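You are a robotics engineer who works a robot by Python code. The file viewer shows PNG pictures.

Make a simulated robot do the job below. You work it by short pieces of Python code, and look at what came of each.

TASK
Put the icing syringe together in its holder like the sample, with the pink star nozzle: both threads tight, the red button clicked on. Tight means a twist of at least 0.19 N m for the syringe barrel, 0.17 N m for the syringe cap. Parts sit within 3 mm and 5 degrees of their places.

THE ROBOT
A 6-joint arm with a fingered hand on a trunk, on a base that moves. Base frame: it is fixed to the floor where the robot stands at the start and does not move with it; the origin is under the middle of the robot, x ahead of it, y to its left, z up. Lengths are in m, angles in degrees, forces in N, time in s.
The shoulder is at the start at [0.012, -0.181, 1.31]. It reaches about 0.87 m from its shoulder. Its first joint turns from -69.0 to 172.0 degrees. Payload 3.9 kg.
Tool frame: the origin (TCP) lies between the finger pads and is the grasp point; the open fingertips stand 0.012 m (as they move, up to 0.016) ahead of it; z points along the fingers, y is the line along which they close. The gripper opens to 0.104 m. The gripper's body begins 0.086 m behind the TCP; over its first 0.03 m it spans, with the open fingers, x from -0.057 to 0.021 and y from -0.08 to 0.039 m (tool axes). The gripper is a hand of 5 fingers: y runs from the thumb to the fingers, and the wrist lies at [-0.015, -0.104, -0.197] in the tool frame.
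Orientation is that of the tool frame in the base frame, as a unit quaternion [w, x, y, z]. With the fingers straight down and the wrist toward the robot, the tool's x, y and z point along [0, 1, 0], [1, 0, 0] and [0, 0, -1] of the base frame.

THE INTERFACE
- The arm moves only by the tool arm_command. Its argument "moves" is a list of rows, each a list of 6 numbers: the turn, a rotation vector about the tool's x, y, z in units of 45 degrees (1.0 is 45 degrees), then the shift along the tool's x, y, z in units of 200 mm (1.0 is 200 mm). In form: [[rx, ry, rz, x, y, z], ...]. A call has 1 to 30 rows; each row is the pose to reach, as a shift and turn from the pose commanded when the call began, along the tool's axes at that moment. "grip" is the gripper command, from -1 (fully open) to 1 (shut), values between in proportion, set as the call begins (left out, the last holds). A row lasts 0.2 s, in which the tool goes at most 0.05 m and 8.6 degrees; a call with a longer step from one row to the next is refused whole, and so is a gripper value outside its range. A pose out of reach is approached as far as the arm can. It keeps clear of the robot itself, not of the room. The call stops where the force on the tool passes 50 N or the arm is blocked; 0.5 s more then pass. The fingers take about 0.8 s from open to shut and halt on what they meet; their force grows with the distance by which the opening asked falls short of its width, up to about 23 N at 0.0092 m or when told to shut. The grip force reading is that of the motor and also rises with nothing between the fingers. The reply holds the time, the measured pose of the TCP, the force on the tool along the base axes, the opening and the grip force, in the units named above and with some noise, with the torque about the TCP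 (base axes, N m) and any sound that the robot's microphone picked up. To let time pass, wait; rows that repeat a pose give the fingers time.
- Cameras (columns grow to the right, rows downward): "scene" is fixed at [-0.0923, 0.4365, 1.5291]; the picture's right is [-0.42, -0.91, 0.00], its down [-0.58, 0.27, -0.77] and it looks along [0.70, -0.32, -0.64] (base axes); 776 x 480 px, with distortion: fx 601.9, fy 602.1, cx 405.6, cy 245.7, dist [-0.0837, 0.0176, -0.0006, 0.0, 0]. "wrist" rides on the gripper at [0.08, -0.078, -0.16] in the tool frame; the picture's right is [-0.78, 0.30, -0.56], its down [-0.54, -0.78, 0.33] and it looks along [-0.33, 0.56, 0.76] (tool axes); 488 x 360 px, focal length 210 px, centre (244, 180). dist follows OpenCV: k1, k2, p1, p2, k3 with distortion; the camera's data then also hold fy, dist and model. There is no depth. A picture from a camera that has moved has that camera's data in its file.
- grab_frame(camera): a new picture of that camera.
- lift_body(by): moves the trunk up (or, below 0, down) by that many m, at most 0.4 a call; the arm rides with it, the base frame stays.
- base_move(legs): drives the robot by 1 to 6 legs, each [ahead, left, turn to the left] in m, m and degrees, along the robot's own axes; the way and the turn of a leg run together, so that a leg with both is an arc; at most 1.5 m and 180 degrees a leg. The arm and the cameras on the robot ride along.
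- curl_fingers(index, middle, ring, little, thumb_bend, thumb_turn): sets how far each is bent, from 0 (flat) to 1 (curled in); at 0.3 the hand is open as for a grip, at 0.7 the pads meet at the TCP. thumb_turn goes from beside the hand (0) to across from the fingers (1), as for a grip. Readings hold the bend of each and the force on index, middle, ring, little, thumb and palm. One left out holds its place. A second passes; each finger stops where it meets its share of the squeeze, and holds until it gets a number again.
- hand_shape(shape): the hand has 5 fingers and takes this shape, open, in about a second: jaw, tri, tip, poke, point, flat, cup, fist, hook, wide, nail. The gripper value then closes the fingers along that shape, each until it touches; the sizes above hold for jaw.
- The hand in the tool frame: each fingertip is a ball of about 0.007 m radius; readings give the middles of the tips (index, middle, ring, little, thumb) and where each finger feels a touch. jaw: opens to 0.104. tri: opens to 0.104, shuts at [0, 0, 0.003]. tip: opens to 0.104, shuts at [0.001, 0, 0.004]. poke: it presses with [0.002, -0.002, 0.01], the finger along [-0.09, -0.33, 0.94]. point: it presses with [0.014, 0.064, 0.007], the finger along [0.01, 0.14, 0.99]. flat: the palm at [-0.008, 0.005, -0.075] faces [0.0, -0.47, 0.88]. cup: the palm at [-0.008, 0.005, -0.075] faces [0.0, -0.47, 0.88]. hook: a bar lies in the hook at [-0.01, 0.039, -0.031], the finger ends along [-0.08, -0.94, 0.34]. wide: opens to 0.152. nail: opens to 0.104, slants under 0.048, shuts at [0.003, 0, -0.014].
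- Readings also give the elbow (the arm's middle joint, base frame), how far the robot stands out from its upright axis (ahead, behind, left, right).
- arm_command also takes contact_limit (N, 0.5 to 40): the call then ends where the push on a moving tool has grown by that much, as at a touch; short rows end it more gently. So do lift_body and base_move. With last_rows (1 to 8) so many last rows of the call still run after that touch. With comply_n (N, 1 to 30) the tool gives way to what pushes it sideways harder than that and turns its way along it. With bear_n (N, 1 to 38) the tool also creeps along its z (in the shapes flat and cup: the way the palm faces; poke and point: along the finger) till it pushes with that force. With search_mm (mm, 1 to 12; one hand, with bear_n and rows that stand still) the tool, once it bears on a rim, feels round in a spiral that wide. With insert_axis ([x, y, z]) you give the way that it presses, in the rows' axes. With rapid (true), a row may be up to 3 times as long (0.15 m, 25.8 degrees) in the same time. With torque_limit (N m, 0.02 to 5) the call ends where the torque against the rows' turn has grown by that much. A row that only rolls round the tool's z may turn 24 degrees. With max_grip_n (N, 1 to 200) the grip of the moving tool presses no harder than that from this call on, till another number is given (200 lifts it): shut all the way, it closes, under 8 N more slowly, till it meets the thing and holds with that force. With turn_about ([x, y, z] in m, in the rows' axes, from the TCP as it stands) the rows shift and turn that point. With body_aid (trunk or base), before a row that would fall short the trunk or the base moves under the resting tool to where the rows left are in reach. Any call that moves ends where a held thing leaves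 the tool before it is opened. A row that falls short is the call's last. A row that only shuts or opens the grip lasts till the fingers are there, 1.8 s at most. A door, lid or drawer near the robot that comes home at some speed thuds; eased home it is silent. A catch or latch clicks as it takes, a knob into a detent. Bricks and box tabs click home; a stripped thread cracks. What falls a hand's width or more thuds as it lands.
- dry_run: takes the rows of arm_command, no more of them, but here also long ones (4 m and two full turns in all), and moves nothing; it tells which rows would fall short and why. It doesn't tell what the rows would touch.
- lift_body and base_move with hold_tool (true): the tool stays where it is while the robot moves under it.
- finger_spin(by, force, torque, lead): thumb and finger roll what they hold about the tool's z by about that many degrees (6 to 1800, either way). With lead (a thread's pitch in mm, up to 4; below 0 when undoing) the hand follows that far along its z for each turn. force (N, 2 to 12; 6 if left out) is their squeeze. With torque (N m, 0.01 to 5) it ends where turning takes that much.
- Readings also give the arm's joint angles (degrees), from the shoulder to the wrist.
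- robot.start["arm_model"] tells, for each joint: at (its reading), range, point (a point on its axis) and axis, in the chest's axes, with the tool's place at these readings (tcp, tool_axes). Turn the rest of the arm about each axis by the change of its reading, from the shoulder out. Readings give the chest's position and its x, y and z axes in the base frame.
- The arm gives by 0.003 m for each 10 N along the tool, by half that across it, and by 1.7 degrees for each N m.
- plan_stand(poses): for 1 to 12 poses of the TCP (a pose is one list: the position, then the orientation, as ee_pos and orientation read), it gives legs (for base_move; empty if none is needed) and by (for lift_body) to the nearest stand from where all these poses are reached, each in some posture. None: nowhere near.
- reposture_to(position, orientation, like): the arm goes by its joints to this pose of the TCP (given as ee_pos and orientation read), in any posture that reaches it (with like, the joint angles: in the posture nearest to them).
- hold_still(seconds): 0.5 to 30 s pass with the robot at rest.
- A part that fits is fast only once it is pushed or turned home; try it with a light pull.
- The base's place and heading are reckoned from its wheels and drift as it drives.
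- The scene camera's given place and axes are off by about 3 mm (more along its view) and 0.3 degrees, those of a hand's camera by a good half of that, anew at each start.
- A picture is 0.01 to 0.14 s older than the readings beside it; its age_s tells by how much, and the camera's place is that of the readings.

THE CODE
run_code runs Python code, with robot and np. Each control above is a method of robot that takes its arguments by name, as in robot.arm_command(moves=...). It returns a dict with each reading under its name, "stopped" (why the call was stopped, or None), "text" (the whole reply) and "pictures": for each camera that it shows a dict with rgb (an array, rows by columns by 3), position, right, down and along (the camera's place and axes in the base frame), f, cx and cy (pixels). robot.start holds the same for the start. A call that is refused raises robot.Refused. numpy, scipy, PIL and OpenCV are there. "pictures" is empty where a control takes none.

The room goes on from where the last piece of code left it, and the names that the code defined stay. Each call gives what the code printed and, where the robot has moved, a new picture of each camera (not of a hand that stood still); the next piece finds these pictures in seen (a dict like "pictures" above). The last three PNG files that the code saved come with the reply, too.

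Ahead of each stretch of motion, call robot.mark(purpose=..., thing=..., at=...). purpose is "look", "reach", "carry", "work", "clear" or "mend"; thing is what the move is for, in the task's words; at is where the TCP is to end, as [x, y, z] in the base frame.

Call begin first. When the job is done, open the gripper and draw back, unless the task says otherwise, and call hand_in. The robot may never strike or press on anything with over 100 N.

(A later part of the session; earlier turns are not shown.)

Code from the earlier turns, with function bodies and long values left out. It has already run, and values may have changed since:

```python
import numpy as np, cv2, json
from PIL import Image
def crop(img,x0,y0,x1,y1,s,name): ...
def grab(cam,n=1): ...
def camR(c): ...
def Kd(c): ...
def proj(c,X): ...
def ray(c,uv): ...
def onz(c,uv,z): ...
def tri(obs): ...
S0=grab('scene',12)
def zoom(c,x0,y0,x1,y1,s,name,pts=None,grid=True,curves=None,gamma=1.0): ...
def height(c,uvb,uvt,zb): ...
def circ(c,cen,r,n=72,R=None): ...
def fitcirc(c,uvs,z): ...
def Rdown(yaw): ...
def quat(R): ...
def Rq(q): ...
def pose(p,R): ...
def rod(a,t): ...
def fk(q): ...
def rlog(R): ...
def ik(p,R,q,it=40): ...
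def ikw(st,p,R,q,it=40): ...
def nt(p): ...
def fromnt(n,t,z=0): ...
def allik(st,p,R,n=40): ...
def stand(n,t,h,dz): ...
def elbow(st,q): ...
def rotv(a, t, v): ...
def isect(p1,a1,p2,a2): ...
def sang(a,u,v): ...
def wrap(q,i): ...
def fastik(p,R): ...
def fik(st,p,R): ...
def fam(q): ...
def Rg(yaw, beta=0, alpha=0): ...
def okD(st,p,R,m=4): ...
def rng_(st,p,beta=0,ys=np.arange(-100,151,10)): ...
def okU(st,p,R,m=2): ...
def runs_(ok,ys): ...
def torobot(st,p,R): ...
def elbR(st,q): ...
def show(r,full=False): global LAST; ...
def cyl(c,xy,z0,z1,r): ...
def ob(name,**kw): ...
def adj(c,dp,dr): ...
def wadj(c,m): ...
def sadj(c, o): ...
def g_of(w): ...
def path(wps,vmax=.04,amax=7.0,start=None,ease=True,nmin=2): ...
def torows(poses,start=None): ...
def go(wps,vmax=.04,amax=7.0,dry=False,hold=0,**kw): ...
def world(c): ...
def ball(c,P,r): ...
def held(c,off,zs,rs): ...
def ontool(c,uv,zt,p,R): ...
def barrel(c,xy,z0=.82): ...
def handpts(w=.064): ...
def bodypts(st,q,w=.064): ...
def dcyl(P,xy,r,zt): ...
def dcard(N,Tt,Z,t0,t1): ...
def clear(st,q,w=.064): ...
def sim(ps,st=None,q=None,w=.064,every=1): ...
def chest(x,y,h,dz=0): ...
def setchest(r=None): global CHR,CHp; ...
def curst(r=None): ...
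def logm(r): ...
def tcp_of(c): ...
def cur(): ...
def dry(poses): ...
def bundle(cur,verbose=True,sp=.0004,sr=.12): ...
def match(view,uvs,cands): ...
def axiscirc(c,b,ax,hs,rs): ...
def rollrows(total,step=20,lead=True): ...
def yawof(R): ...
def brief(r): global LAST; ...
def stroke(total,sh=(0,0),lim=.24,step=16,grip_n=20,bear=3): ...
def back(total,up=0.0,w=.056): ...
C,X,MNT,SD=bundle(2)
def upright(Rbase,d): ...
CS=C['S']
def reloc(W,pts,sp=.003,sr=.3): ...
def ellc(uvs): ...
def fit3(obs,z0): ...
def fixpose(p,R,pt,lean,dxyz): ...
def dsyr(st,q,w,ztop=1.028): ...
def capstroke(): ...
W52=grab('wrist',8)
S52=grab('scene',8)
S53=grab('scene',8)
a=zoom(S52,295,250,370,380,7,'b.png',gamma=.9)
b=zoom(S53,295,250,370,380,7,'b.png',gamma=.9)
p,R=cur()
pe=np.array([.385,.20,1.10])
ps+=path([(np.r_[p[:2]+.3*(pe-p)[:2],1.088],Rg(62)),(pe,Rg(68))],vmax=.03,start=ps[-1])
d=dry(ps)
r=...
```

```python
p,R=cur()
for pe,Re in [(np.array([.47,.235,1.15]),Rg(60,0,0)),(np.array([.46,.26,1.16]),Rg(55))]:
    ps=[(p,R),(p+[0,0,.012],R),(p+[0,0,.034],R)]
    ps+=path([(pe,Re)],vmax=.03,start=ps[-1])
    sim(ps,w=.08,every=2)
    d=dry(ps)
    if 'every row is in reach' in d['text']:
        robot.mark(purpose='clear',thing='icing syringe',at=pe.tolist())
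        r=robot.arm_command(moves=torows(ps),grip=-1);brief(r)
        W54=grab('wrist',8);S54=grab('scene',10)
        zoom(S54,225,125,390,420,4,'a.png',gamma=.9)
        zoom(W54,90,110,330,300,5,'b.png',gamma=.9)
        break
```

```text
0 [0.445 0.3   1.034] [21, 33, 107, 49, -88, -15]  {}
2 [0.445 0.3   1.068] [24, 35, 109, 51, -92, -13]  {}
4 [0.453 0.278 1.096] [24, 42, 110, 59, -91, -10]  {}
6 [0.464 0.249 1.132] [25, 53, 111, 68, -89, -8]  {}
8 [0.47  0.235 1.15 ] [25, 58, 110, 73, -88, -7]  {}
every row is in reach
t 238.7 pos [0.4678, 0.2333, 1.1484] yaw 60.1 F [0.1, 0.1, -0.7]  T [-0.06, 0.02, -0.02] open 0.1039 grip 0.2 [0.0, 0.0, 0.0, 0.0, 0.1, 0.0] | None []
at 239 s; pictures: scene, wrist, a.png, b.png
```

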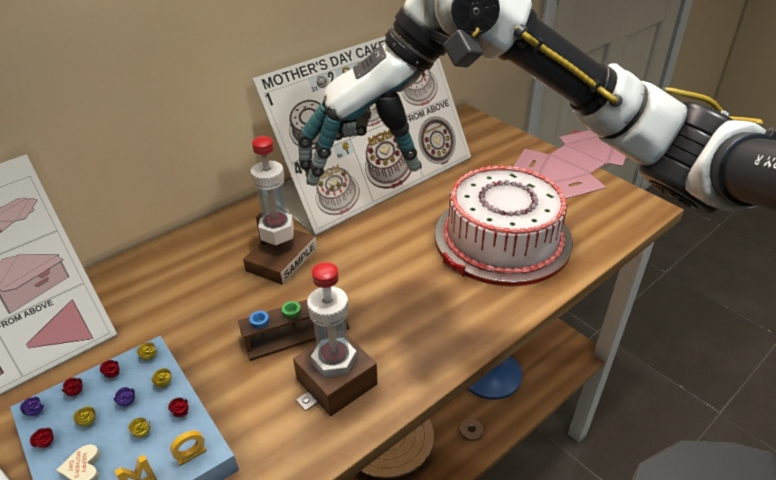

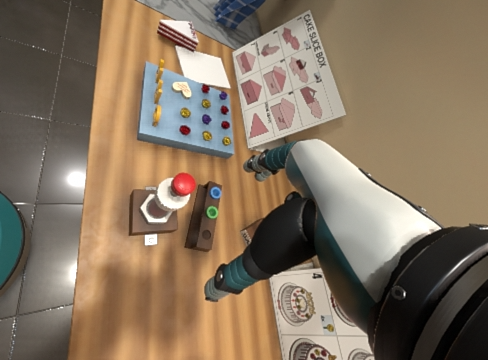

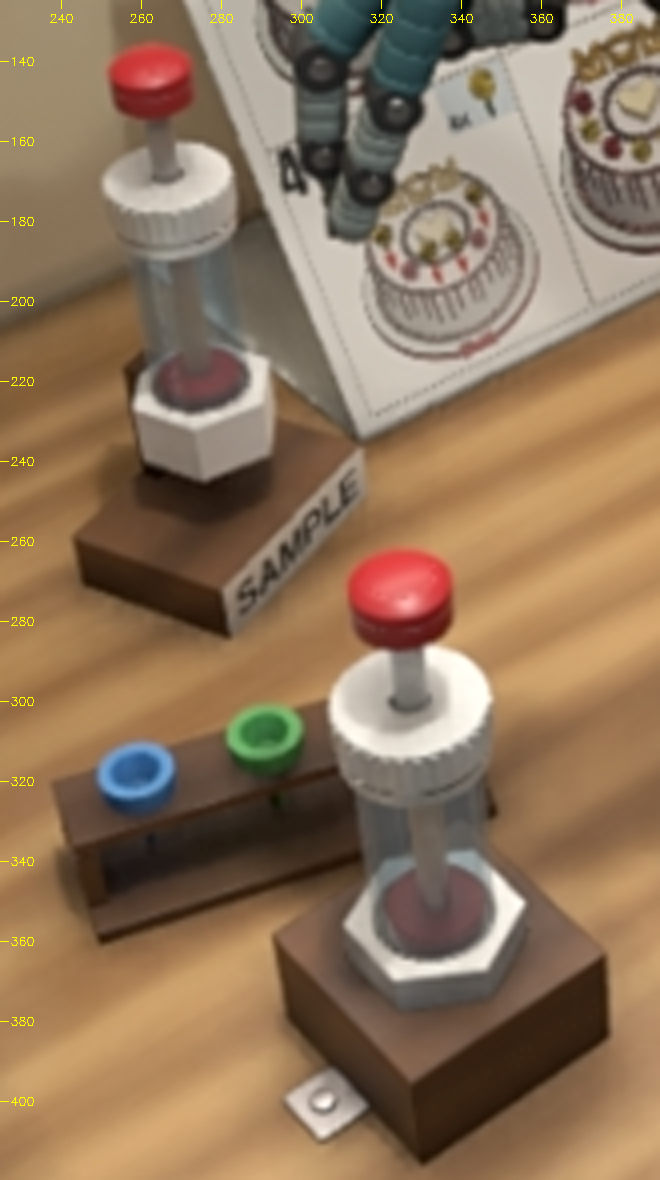

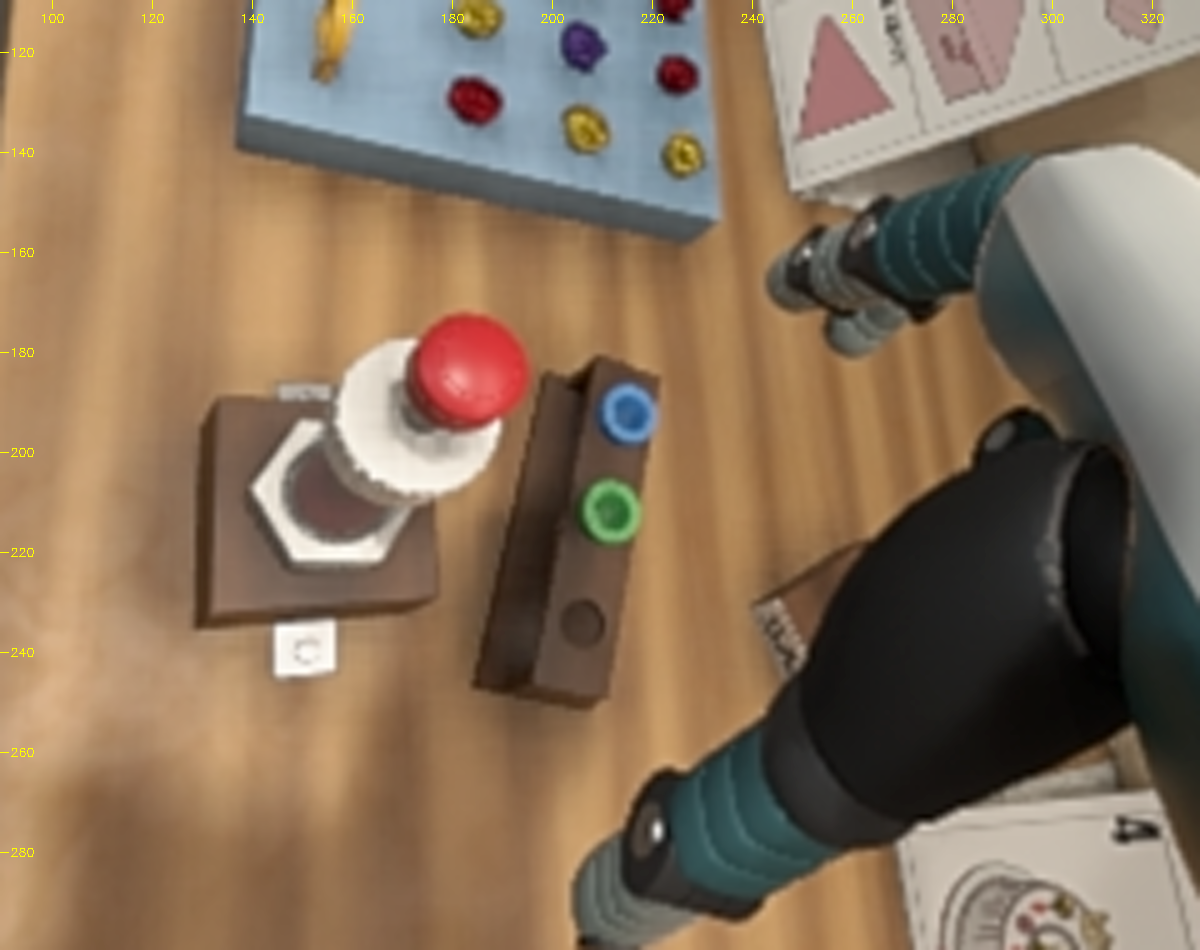

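```python
def zs_on(xy,uv):
    zs=np.linspace(.82,1.1,2801);e=np.linalg.norm(proj(CS,np.c_[0*zs+xy[0],0*zs+xy[1],zs])-uv,axis=1);return zs[e.argmin()],e.min()
sxy=X['sampcap'][:2];print(X['sampcap'])
for nm,xy,pts in [('sample',sxy,dict(nut=(275.2,221.3),cap=(266.5,168.8),rim=(262.5,142.3))),('mine',np.array([.4395,.2997]),dict(nut=(333,353.2),cap=(327,299.6),rim=(324.6,271.8)))]:
    z={k:zs_on(xy,v) for k,v in pts.items()};print(nm,{k:(round(a,4),round(b,1)) for k,(a,b) in z.items()},'cap-nut',round(z['cap'][0]-z['nut'][0],4),'rim-cap',round(z['rim'][0]-z['cap'][0],4))
    if nm=='sample': zsam=z
mxy=np.array([.4395,.2997]);z0=z['nut'][0]
cur_s=[circ(CS,[*sxy,zsam[k][0]],r_) for k,r_ in (('nut',.0216),('cap',.0255),('rim',.016))]
cur_m=[circ(CS,[*mxy,z0+zsam[k][0]-zsam['nut'][0]],r_) for k,r_ in (('nut',.0216),('cap',.0255),('rim',.016))]
a=zoom(S54,235,125,315,255,7,'a.png',curves=cur_s);b=zoom(S54,290,252,370,382,7,'a.png',curves=cur_m);Image.fromarray(np.hstack([a,b])).save('a.png')
df=np.abs(S54['avg']-S0['avg']*(np.median(S54['avg'][:100,:200])/np.median(S0['avg'][:100,:200]))).max(2)
Image.fromarray(np.clip(df*3,0,255).astype(np.uint8)).resize((1164,720)).save('b.png')
```

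```text
[0.7354 0.299  1.0153]
sample {'nut': (np.float64(0.909), np.float64(0.3)), 'cap': (np.float64(1.0141), np.float64(0.0)), 'rim': (np.float64(1.0623), np.float64(0.5))} cap-nut 0.1051 rim-cap 0.0482
mine {'nut': (np.float64(0.8851), np.float64(0.7)), 'cap': (np.float64(0.9892), np.float64(0.2)), 'rim': (np.float64(1.0366), np.float64(0.8))} cap-nut 0.1041 rim-cap 0.0474
at 239 s; pictures: a.png, b.png
```

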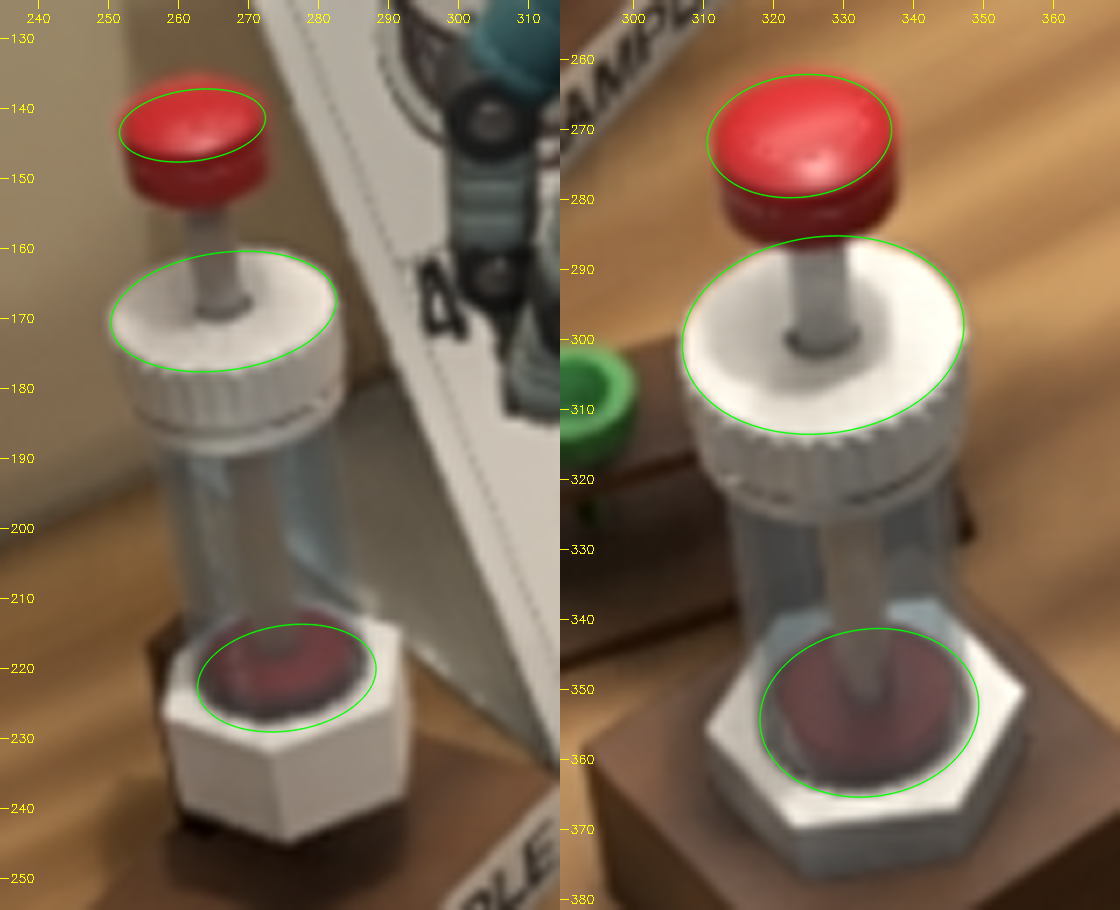

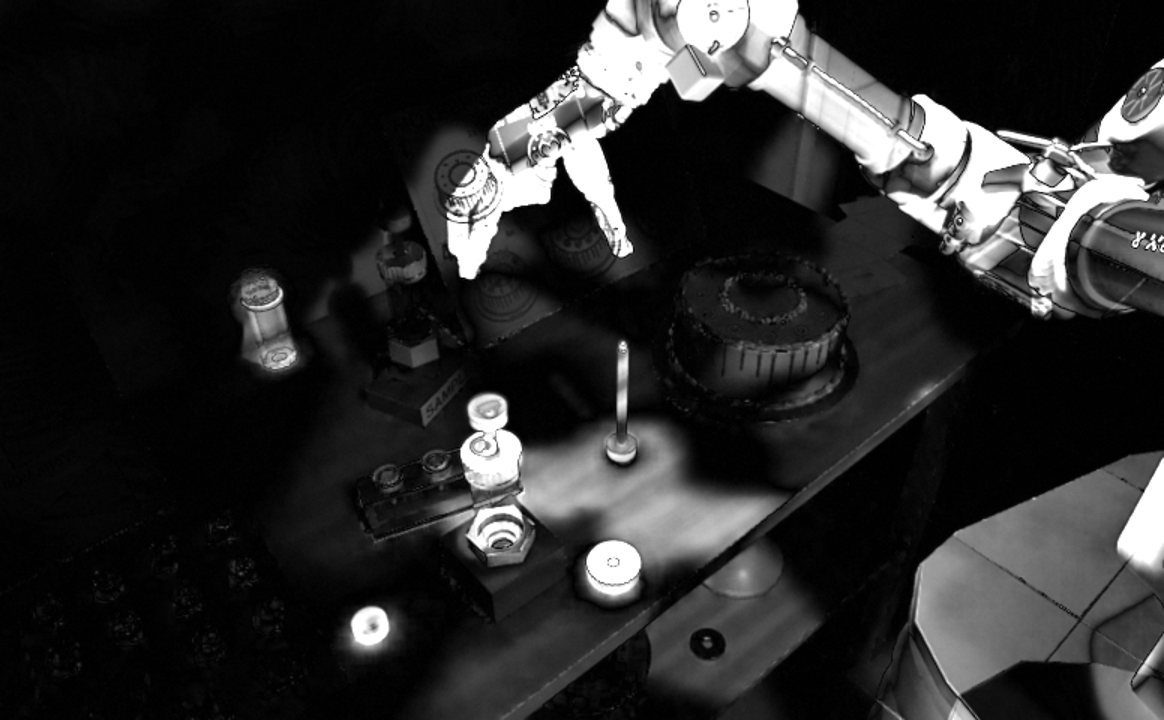

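Request:
hand_in()

```text
Handed in.
```

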